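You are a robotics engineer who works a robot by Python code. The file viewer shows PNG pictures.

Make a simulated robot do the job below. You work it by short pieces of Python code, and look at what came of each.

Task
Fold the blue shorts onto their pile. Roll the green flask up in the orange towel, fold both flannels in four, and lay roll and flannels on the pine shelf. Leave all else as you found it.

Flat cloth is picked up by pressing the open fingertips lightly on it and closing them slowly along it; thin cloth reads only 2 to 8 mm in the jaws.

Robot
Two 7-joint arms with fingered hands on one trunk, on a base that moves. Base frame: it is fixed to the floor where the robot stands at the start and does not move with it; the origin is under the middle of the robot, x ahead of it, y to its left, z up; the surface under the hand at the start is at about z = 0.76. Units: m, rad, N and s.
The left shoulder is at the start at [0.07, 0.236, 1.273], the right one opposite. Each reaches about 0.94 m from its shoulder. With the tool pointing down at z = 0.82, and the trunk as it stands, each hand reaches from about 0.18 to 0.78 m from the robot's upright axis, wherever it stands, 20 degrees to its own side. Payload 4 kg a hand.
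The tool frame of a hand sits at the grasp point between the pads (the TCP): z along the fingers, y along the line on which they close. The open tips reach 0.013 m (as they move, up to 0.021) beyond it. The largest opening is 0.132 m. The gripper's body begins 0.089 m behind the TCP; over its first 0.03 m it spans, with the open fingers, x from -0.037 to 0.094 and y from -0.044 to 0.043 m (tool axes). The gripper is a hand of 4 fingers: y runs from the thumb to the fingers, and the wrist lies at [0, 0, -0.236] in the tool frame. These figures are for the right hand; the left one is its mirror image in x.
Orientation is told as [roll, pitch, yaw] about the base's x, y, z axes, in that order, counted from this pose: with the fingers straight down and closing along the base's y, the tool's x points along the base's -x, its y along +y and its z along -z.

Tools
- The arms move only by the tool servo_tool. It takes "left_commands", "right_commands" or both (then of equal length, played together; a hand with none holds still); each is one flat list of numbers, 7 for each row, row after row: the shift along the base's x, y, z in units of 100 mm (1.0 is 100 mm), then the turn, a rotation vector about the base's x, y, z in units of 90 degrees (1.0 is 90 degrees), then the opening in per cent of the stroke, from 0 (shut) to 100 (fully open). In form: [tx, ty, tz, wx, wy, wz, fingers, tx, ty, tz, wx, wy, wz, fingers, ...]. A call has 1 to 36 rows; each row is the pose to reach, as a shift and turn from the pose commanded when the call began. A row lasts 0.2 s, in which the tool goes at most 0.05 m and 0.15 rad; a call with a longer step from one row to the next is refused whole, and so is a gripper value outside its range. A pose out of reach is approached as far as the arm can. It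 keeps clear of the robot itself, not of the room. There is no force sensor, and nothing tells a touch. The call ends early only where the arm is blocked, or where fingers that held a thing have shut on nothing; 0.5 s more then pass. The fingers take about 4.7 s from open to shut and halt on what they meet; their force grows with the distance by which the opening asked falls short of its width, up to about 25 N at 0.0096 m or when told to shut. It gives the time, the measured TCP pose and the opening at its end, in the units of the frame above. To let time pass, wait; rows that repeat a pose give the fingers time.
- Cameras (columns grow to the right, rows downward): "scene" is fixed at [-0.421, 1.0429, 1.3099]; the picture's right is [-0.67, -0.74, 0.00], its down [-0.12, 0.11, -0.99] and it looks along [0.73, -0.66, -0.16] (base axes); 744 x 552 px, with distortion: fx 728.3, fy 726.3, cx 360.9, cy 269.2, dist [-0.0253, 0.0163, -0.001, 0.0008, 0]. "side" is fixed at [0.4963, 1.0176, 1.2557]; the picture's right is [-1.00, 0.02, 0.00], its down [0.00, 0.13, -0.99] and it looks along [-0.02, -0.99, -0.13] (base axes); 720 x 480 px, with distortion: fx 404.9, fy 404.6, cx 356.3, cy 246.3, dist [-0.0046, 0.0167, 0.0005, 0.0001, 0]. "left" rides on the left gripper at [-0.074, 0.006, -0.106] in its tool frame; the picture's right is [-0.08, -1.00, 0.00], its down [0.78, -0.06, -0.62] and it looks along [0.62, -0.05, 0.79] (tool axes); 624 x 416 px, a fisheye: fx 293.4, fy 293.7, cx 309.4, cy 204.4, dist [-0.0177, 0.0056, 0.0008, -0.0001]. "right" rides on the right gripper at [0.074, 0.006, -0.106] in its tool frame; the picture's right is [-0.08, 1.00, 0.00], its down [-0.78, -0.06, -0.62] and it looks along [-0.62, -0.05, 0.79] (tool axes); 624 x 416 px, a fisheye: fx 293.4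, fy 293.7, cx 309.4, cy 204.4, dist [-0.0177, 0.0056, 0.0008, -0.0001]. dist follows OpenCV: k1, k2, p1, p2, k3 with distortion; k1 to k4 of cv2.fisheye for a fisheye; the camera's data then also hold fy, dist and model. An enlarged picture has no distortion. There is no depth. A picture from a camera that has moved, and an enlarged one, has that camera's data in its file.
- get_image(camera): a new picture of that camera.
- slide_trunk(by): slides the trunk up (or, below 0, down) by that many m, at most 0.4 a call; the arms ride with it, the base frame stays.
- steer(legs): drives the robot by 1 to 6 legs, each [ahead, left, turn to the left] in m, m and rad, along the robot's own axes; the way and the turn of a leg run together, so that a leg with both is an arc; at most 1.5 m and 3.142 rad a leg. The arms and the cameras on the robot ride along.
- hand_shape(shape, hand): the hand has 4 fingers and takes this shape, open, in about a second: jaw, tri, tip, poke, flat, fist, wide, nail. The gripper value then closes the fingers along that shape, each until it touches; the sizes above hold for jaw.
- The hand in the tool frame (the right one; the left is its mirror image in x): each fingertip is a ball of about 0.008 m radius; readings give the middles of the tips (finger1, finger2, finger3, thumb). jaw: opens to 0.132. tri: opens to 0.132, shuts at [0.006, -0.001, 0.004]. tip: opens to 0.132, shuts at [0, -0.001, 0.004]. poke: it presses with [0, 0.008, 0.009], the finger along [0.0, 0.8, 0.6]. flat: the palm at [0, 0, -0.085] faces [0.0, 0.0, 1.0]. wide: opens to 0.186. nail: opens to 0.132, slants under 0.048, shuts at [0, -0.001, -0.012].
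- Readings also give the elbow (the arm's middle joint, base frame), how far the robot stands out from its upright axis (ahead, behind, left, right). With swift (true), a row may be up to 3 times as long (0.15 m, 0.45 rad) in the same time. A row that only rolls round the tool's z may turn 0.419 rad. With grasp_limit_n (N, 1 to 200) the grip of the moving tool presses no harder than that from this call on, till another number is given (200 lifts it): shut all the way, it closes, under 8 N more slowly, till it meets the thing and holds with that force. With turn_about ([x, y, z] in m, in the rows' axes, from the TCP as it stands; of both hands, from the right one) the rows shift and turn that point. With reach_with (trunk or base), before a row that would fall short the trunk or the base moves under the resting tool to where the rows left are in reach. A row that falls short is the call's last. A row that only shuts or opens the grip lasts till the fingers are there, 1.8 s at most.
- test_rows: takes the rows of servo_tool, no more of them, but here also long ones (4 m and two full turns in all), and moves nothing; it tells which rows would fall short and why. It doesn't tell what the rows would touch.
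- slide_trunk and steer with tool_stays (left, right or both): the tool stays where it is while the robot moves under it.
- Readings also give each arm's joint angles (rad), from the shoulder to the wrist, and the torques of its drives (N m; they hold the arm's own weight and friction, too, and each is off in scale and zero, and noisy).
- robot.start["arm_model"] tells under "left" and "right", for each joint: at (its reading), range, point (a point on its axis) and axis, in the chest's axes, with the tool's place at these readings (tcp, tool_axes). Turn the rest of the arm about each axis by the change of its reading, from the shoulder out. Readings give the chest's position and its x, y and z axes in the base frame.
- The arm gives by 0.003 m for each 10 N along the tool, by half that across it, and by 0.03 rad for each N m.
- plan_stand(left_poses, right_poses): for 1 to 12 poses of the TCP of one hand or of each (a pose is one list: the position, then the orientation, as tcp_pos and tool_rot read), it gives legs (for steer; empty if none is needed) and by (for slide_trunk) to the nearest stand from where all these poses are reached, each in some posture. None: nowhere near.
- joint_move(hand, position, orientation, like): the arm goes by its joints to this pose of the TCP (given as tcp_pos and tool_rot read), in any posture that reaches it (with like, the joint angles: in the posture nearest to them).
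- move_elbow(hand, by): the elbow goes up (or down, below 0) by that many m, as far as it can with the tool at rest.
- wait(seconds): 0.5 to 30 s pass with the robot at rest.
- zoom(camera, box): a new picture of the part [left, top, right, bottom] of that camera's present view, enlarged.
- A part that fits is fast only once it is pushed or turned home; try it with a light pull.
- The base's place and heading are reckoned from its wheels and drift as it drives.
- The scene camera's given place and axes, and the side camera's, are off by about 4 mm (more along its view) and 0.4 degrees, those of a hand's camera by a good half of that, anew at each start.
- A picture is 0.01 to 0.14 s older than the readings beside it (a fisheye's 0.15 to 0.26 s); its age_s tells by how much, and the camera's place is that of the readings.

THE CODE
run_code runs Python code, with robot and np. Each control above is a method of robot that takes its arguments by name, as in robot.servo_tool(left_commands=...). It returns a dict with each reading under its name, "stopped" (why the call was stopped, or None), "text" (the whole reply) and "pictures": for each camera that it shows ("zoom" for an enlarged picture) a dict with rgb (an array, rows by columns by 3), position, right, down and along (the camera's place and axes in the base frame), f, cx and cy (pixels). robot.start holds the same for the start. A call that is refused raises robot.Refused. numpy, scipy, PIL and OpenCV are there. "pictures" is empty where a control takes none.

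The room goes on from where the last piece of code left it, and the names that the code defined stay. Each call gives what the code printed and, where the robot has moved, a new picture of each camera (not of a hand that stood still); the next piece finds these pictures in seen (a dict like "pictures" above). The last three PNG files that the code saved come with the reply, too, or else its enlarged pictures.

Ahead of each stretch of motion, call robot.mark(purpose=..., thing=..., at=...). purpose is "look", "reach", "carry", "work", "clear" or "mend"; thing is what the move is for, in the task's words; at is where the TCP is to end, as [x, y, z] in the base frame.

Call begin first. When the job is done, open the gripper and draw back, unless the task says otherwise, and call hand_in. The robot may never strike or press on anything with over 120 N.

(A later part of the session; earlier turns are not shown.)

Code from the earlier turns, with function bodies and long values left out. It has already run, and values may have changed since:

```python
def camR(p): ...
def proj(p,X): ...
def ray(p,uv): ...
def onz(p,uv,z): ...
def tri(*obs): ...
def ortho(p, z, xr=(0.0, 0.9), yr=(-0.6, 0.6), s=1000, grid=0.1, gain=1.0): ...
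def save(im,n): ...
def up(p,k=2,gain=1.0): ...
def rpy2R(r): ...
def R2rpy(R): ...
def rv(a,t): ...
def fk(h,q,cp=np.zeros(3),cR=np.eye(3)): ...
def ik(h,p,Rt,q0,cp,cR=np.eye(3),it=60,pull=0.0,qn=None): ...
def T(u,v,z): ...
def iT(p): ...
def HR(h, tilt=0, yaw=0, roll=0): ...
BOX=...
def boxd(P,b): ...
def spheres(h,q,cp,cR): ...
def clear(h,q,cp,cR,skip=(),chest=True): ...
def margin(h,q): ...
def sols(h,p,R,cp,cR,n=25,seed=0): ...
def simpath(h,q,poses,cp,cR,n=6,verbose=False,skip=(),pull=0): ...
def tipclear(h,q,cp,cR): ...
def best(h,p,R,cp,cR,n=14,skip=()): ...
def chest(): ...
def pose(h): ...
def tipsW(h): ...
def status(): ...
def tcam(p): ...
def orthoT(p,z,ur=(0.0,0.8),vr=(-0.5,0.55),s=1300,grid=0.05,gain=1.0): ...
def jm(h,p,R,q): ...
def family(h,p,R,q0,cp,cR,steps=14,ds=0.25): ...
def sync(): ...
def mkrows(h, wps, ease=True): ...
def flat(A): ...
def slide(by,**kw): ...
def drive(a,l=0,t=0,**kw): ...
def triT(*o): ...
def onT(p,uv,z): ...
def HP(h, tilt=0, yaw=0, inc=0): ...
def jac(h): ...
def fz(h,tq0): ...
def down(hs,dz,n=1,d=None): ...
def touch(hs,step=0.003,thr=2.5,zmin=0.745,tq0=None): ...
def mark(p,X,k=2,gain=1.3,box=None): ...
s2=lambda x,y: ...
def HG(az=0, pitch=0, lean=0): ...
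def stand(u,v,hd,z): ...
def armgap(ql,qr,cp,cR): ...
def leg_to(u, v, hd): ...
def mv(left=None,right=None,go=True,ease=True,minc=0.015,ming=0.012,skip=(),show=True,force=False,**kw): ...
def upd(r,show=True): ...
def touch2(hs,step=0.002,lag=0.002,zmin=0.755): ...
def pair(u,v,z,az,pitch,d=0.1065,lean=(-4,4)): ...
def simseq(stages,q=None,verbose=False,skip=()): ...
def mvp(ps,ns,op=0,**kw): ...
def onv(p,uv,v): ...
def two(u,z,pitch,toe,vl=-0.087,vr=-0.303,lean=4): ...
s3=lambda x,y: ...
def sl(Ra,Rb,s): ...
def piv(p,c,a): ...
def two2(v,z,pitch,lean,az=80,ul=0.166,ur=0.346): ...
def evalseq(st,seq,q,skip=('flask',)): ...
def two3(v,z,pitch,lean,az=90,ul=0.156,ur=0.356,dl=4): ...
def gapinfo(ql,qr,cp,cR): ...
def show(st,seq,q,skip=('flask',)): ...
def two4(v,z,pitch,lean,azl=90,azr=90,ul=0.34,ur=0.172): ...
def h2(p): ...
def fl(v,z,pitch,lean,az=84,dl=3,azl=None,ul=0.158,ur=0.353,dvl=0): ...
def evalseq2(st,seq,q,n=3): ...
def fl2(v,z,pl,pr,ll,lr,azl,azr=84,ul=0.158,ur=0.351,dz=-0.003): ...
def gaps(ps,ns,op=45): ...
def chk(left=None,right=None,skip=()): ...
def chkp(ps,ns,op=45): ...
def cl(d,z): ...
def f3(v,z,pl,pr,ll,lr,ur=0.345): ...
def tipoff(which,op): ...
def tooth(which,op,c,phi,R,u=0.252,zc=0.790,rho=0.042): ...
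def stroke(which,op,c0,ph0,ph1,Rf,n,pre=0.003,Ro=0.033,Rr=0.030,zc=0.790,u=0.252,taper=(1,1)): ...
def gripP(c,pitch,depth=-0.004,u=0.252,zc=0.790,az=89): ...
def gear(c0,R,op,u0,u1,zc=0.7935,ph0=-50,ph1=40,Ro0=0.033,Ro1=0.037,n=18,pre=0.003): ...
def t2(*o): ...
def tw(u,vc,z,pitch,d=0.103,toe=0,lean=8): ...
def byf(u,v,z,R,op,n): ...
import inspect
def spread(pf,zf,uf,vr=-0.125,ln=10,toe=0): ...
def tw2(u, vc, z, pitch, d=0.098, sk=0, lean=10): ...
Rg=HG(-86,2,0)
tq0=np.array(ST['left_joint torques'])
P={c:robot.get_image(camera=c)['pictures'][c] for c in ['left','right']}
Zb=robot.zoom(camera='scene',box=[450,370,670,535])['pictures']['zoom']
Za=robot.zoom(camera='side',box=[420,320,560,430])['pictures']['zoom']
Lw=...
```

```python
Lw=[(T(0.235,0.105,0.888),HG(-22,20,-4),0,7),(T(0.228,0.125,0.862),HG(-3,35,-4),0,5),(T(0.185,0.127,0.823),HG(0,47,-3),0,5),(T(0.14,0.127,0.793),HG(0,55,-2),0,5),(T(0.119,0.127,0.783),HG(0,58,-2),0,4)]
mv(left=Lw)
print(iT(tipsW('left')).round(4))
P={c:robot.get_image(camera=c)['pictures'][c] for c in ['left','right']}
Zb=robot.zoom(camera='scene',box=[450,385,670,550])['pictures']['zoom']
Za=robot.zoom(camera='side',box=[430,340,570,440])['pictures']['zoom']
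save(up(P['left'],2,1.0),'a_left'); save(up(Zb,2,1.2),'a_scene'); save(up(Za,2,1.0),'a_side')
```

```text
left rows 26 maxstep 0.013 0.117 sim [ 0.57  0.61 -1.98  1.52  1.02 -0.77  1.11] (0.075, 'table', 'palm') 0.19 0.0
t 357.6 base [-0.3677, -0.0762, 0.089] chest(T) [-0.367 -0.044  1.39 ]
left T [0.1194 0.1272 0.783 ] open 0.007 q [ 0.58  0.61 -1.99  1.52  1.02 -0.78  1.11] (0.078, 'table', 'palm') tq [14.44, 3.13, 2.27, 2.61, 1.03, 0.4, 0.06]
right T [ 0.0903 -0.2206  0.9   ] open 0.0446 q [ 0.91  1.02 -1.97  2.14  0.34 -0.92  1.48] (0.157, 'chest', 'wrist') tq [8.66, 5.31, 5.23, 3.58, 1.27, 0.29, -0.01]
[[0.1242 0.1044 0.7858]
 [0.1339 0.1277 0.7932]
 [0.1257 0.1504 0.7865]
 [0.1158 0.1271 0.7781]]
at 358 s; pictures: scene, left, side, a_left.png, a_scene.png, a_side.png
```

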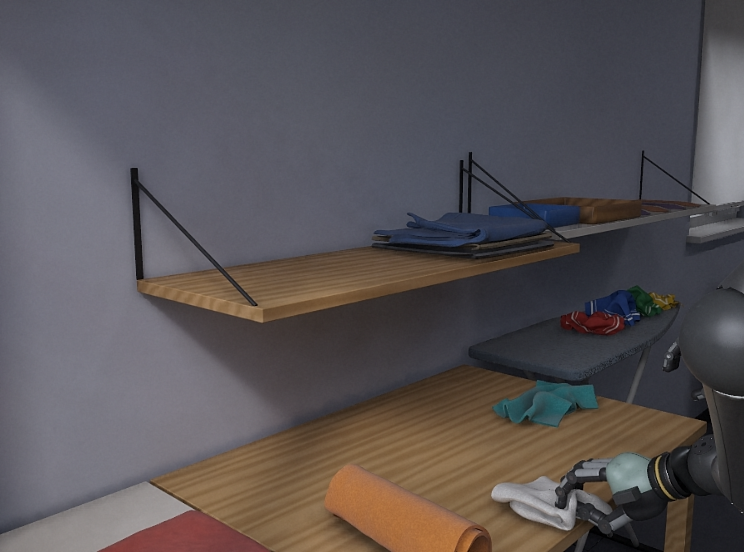

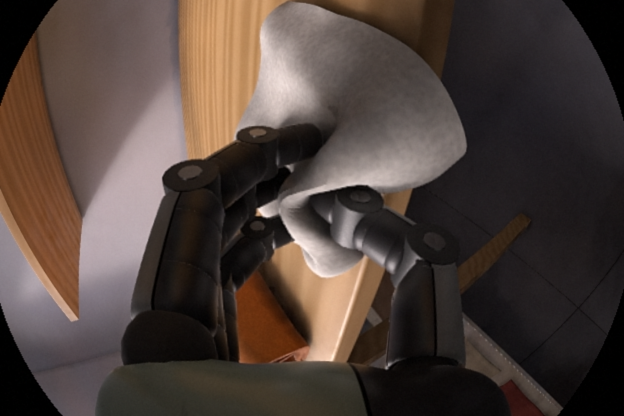

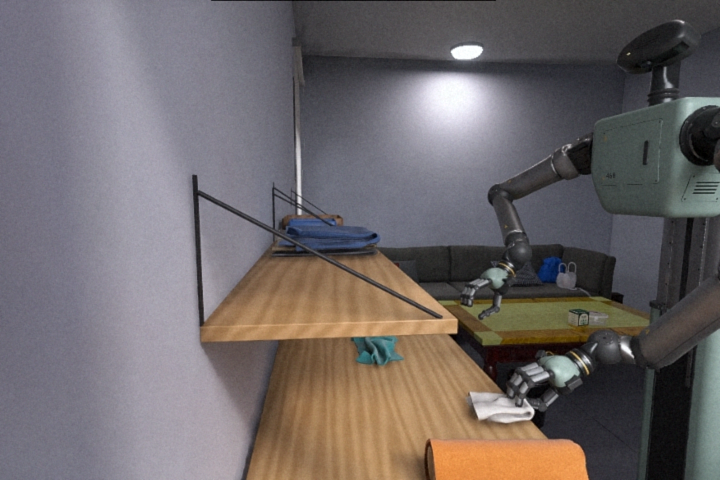

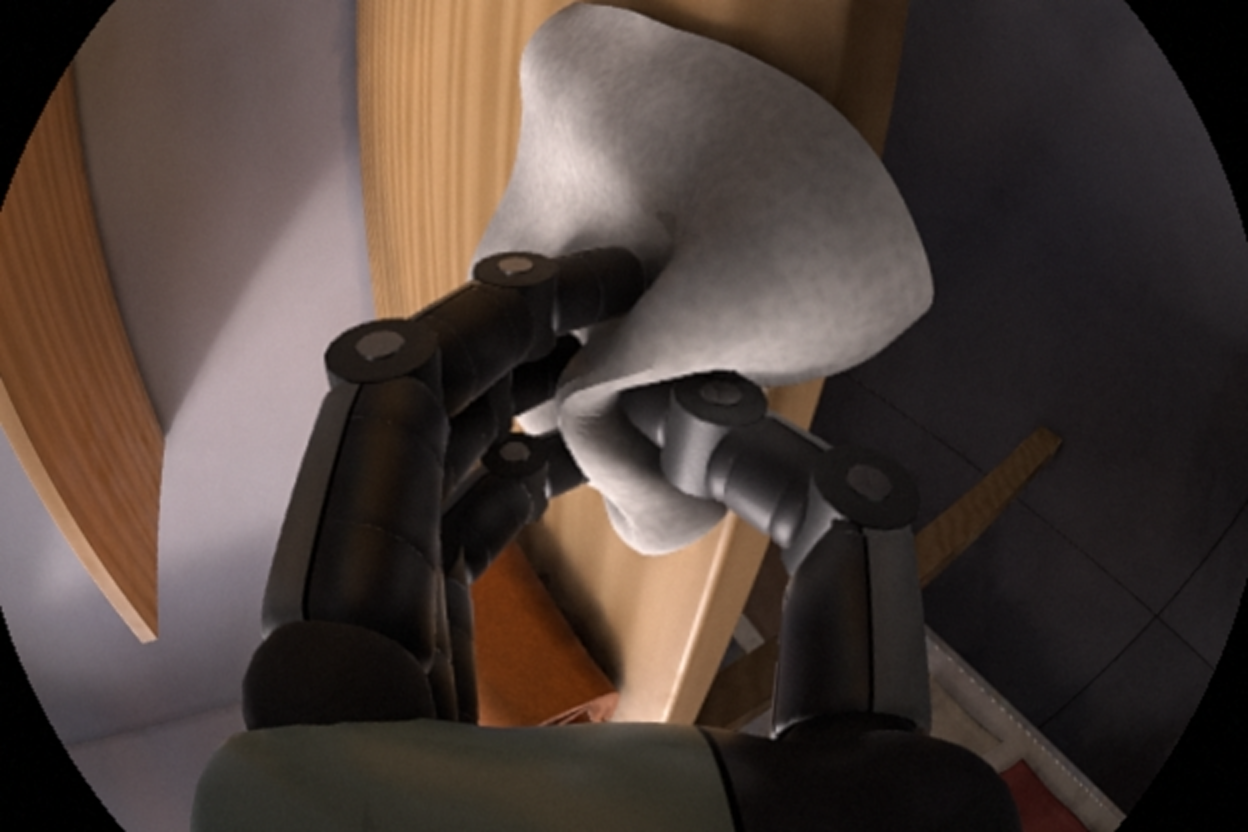

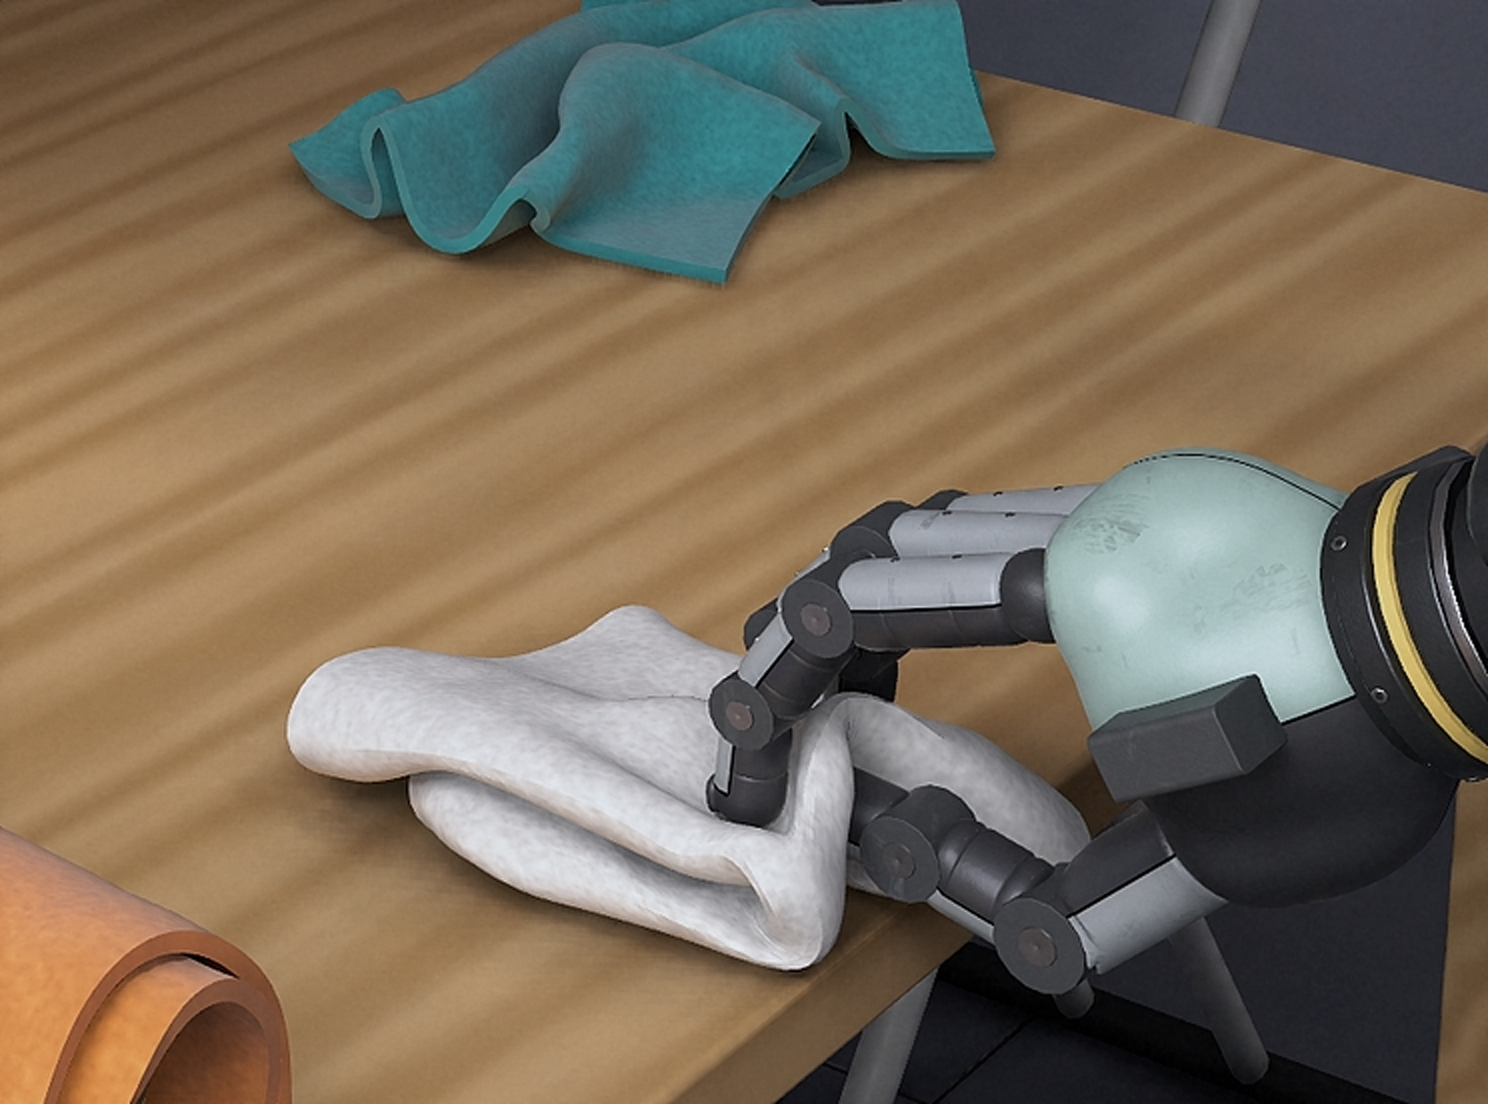

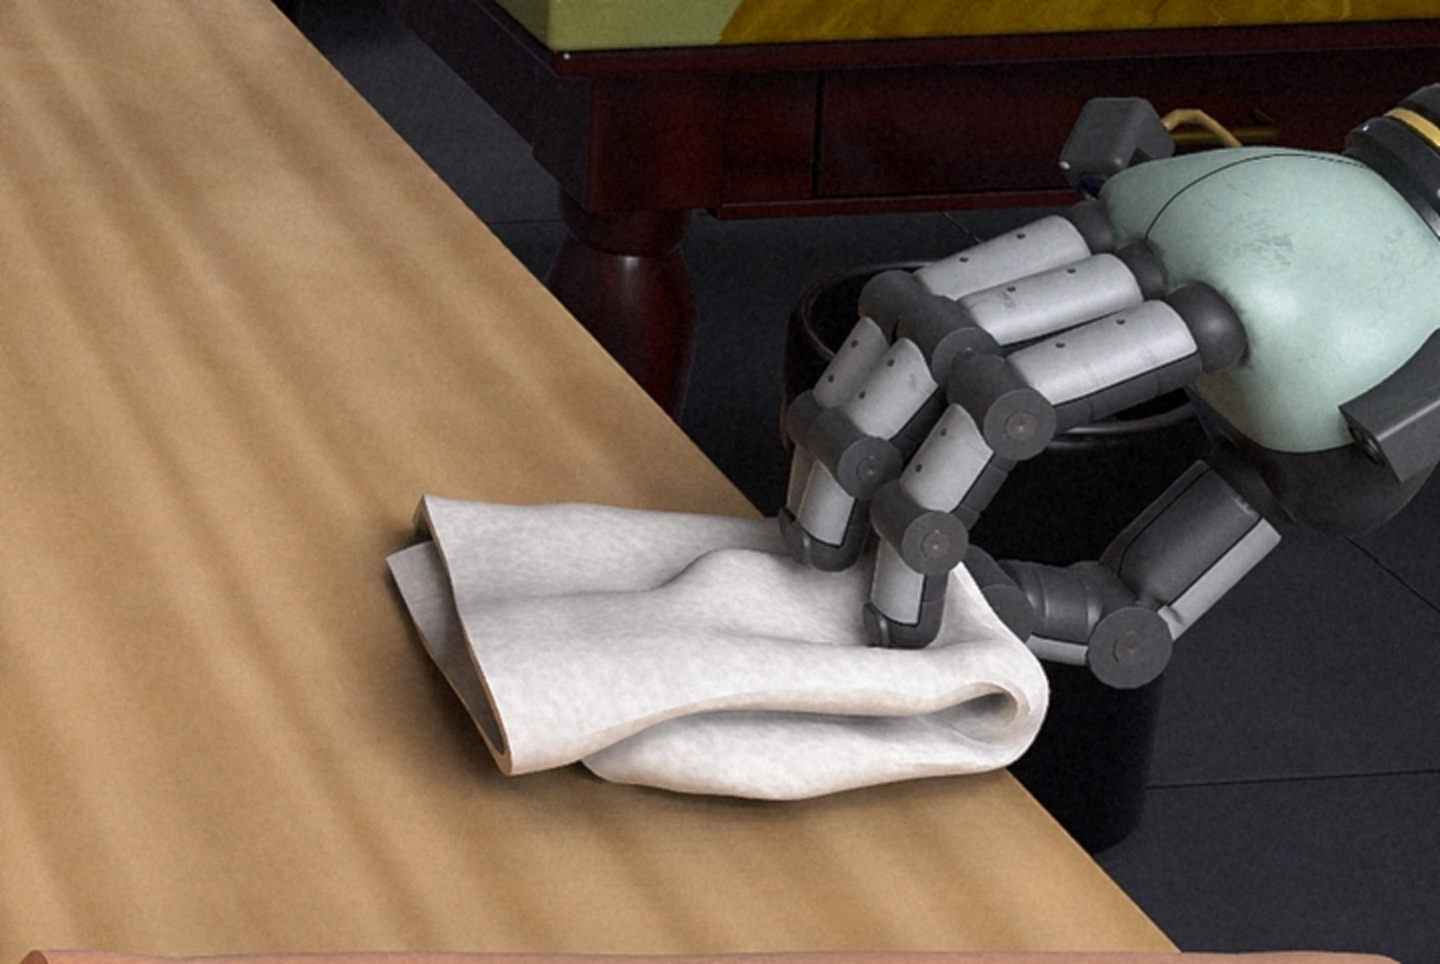

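```python
robot.mark(purpose='clear',thing='white flannel',at=list(map(float,T(0.04,0.127,0.79))))
Rg=HG(0,58,-2)
mv(left=[(T(0.114,0.127,0.780),Rg,12,4),(T(0.105,0.127,0.778),Rg,30,5),(T(0.095,0.127,0.778),Rg,42,4),(T(0.045,0.127,0.787),HG(0,55,-3),44,5)])
P={c:robot.get_image(camera=c)['pictures'][c] for c in ['left','right']}
Zb=robot.zoom(camera='scene',box=[460,440,610,550])['pictures']['zoom']
Za=robot.zoom(camera='side',box=[450,360,560,440])['pictures']['zoom']
save(up(P['left'],2,1.0),'a_left'); save(up(Zb,2,1.2),'a_scene'); save(up(Za,2,1.0),'a_side')
```

```text
left rows 18 maxstep 0.014 0.016 sim [ 0.52  0.65 -2.07  1.66  1.2  -0.78  0.97] (0.078, 'table', 'palm') 0.26 0.0
t 361.9 base [-0.3677, -0.0762, 0.089] chest(T) [-0.367 -0.044  1.39 ]
left T [0.0449 0.1274 0.7873] open 0.0575 q [ 0.51  0.65 -2.06  1.66  1.21 -0.79  0.95] (0.14, 'table', 'palm') tq [11.17, 3.54, 1.83, 3.18, 1.04, 0.62, 0.01]
right T [ 0.0903 -0.2205  0.9001] open 0.0446 q [ 0.91  1.02 -1.97  2.14  0.34 -0.92  1.48] (0.157, 'chest', 'wrist') tq [8.97, 5.54, 5.08, 3.66, 1.38, 0.21, -0.07]
at 362 s; pictures: scene, left, side, a_left.png, a_scene.png, a_side.png
```

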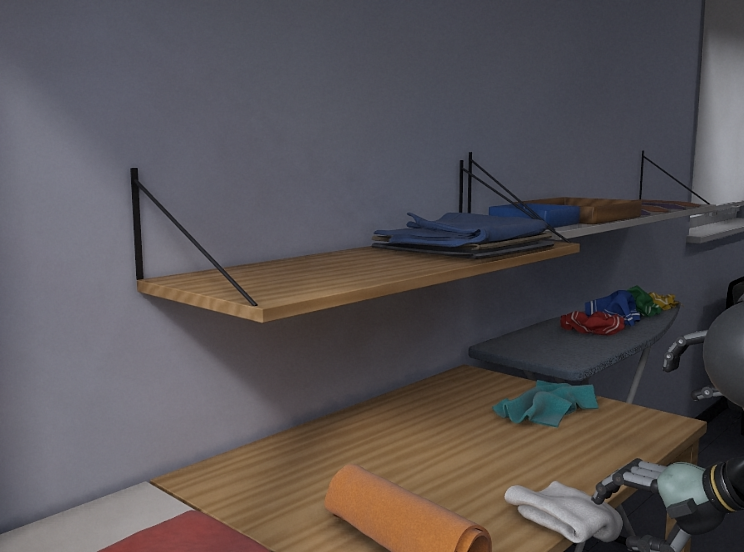

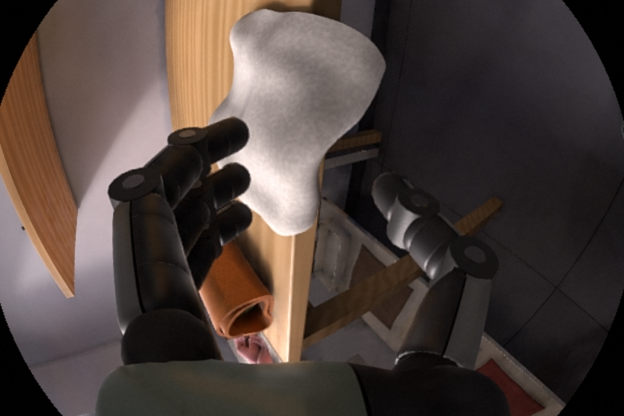

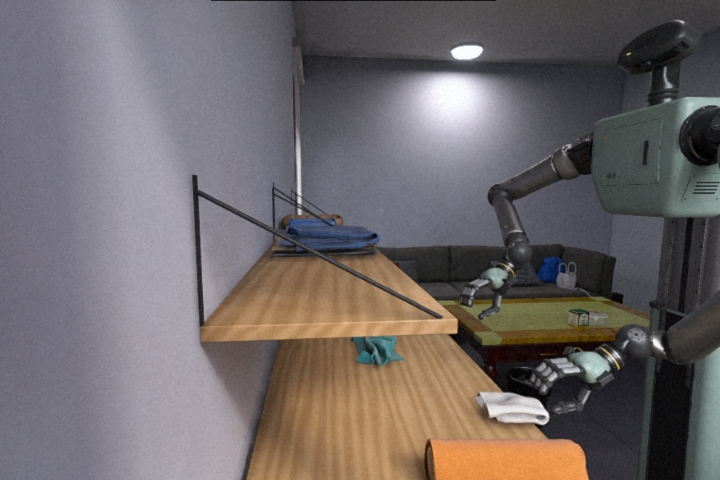

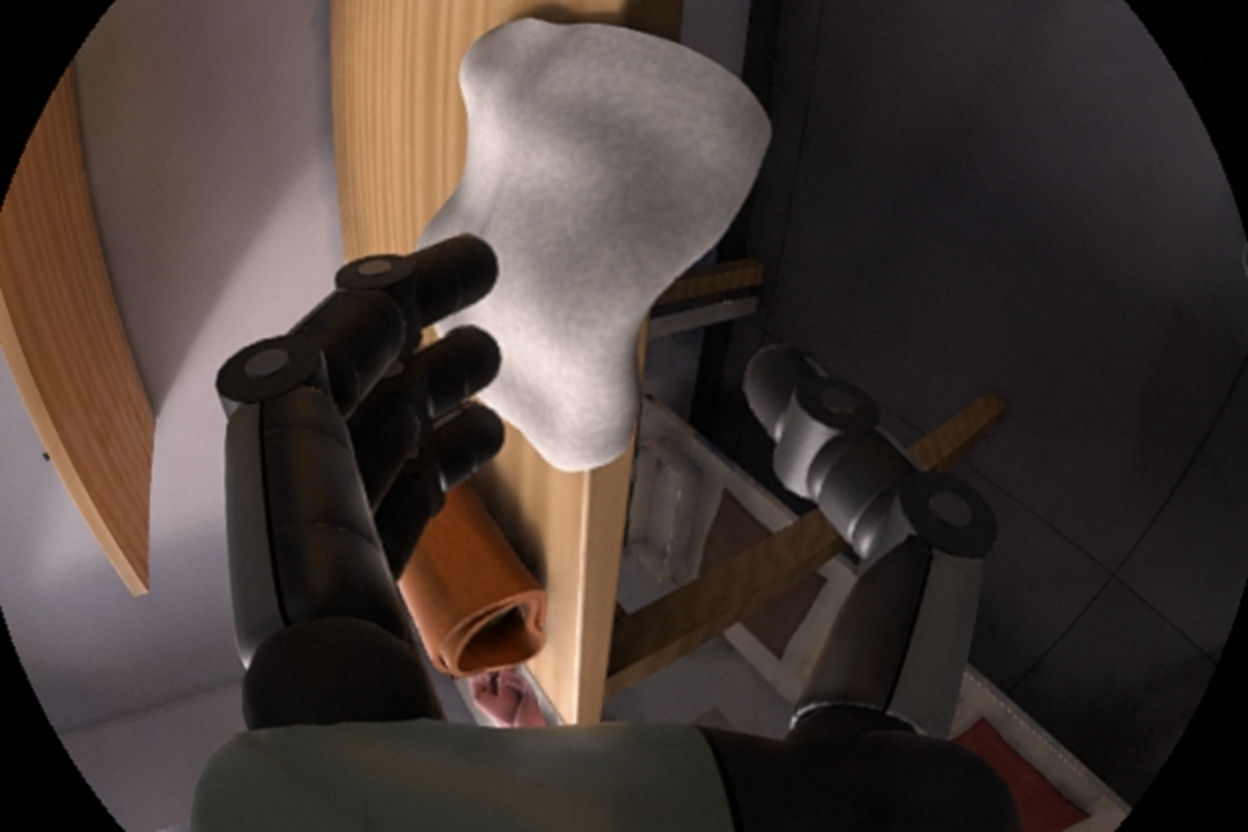

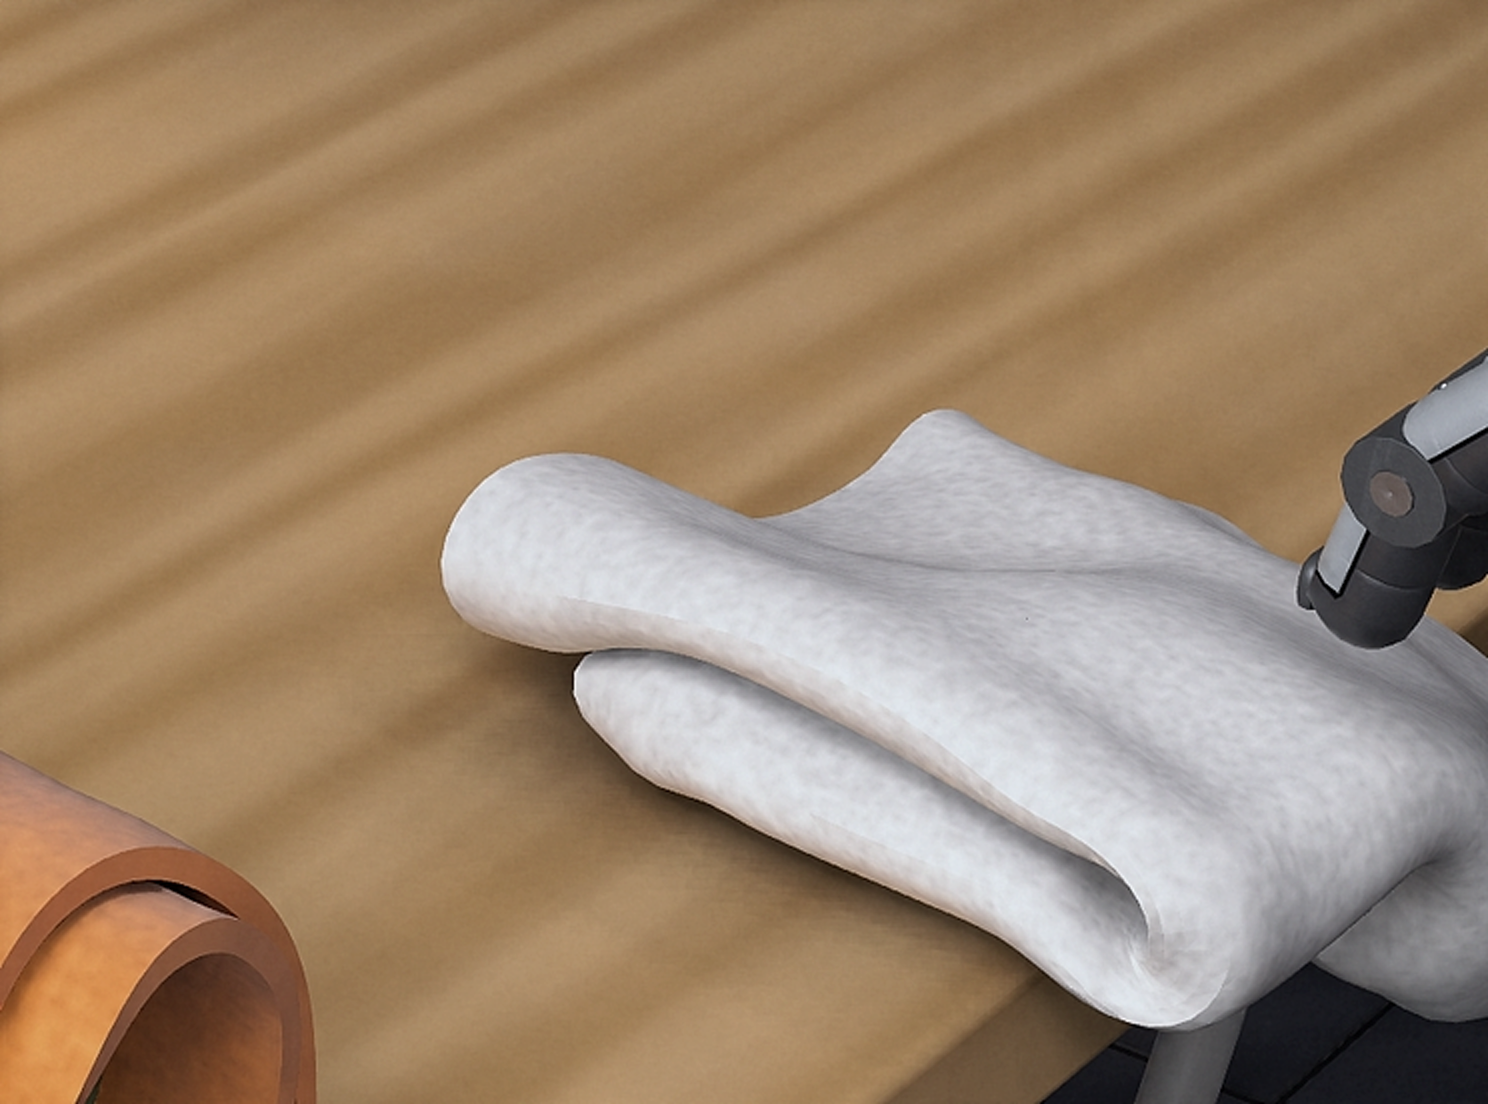

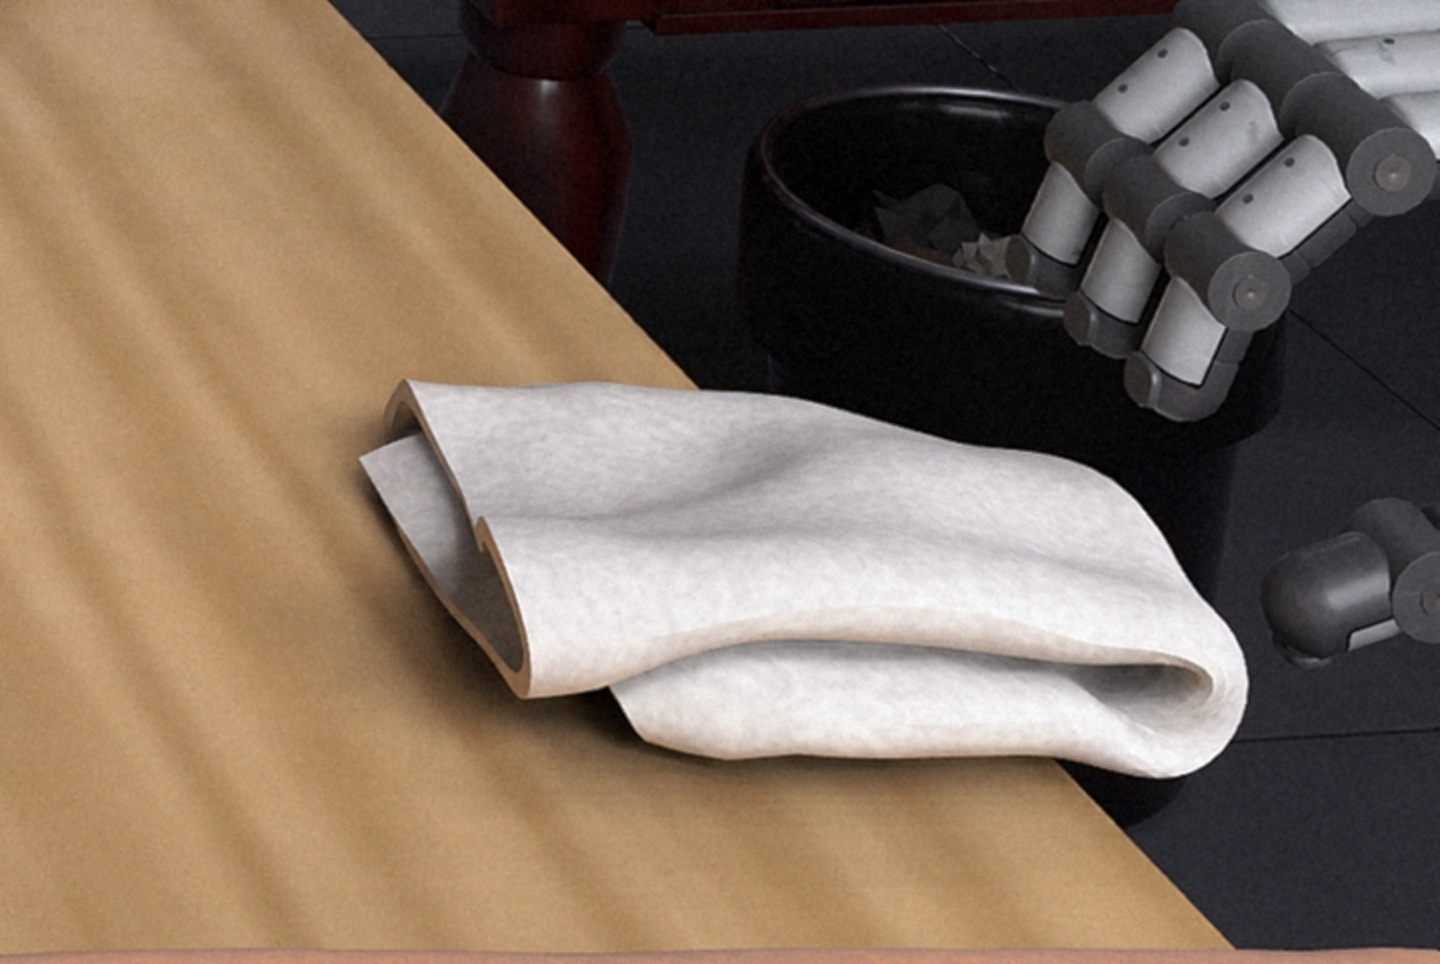

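```python
Zb=robot.zoom(camera='scene',box=[485,355,610,445])['pictures']['zoom']
Za=robot.zoom(camera='side',box=[335,315,425,375])['pictures']['zoom']
Zc=robot.zoom(camera='right',box=[300,30,500,230])['pictures']['zoom']
save(up(Zc,2,1.0),'a_right'); save(up(Zb,2,1.4),'a_scene'); save(up(Za,2,1.2),'a_side')
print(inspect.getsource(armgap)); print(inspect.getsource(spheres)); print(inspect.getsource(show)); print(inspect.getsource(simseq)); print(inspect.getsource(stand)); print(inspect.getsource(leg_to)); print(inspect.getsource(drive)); print(BOX)
```

```text
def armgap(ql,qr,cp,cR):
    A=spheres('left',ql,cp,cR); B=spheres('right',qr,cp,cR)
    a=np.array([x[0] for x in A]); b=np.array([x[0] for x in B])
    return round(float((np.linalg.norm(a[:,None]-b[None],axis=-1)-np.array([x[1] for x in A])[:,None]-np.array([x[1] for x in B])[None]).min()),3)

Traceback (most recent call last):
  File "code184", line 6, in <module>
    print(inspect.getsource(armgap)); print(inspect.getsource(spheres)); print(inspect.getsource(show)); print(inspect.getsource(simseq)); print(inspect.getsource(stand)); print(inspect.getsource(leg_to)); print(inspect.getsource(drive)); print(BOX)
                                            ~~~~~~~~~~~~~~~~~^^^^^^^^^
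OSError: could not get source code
at 362 s; pictures: a_right.png, a_scene.png, a_side.png
```

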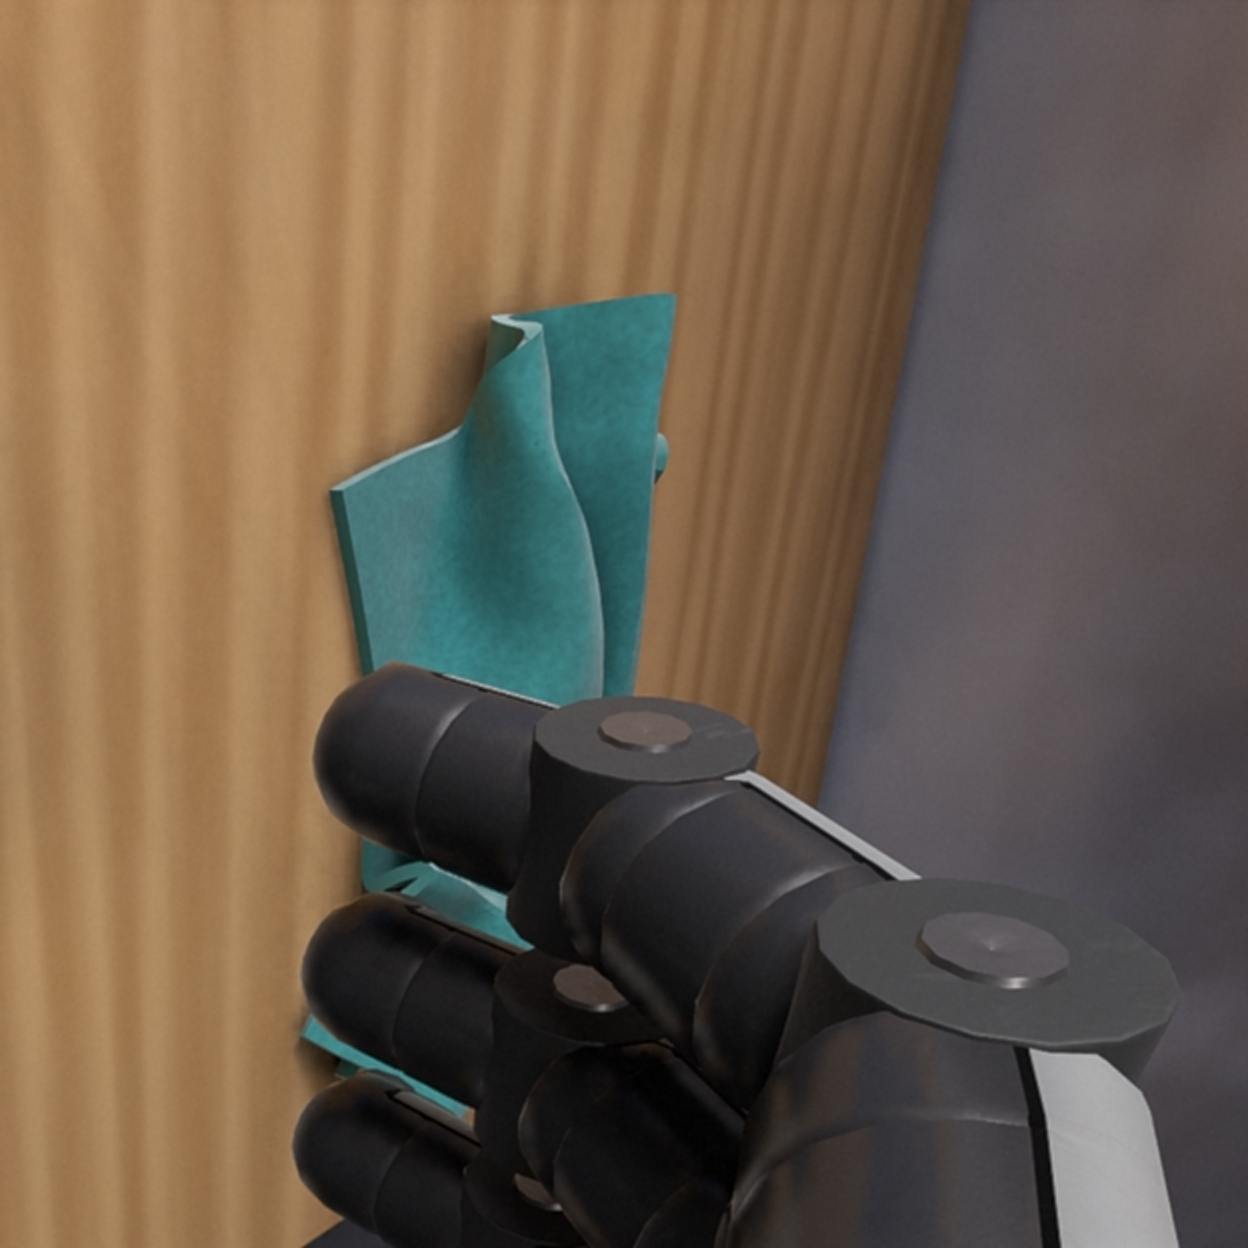

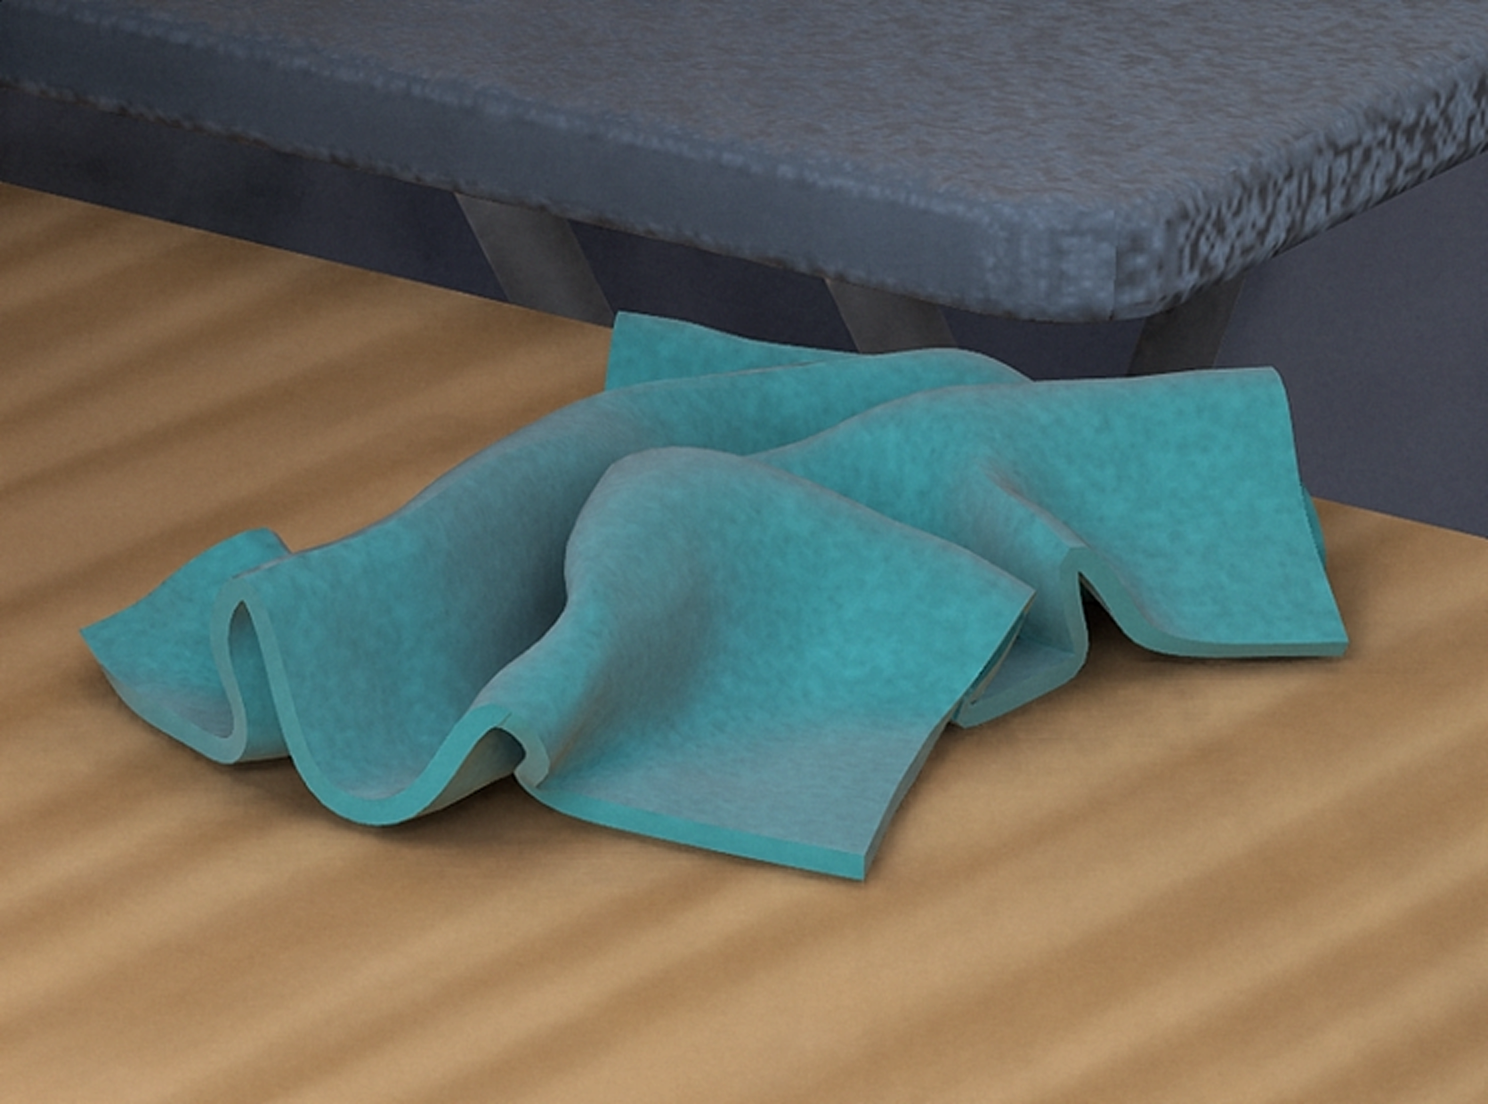

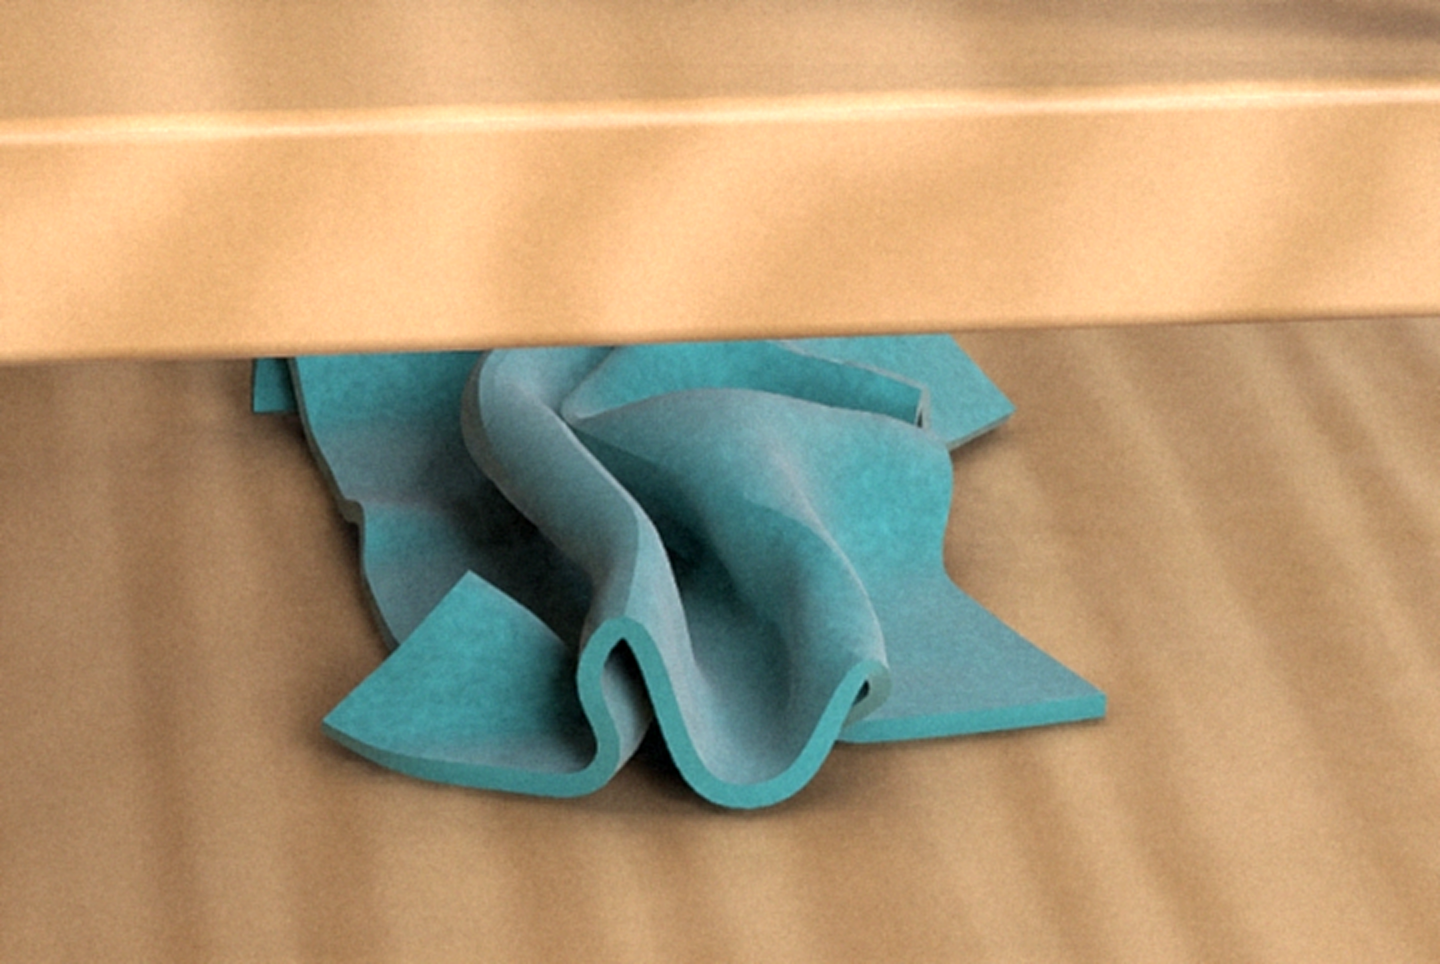

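```python
print(BOX)
print('T1',t2((Zb,(865,858)),(Za,(1105,695))),onT(Zc,h2((342,490)),0.759))
print('T2',t2((Zb,(1347,643)),(Za,(1014,408))),onT(Zc,h2((306,1030)),0.759))
print('ridge1 near',t2((Zb,(1033,592)),(Za,(945,450))))
print('ridge2 near',t2((Zb,(1080,548)),(Za,(920,385))))
```

```text
{'shelf': ([0.4, -0.41, 1.067], [0.75, 0.485, 1.102]), 'shelf2': ([0.45, -1.3, 1.075], [0.75, -0.42, 1.17]), 'table': ([0.11, -0.425, 0.7], [0.75, 0.485, 0.755]), 'counter': ([-0.45, 0.485, 0], [0.75, 1.1, 0.762]), 'wall': ([0.72, -2, 0], [1.5, 2, 3]), 'iron': ([0.38, -1.5, 0.765], [0.72, -0.425, 0.802]), 'rodL': ([0.41, 0.465, 1.1], [0.72, 0.48, 1.2]), 'rodL2': ([0.56, 0.465, 1.1], [0.72, 0.48, 1.29]), 'rodR': ([0.41, -0.41, 1.1], [0.72, -0.395, 1.2]), 'rodR2': ([0.56, -0.41, 1.1], [0.72, -0.395, 1.29])}
T1 (array([ 0.3153, -0.188 ,  0.767 ]), [0.0048, 0.0048]) [ 0.3184 -0.1927  0.759 ]
T2 (array([ 0.3018, -0.3391,  0.7675]), [0.0047, 0.0047]) [ 0.3067 -0.342   0.759 ]
ridge1 near (array([ 0.3298, -0.2731,  0.7857]), [0.0064, 0.0064])
ridge2 near (array([ 0.3311, -0.2935,  0.7901]), [0.0045, 0.0045])
at 362 s; pictures: none, as the robot has not moved
```

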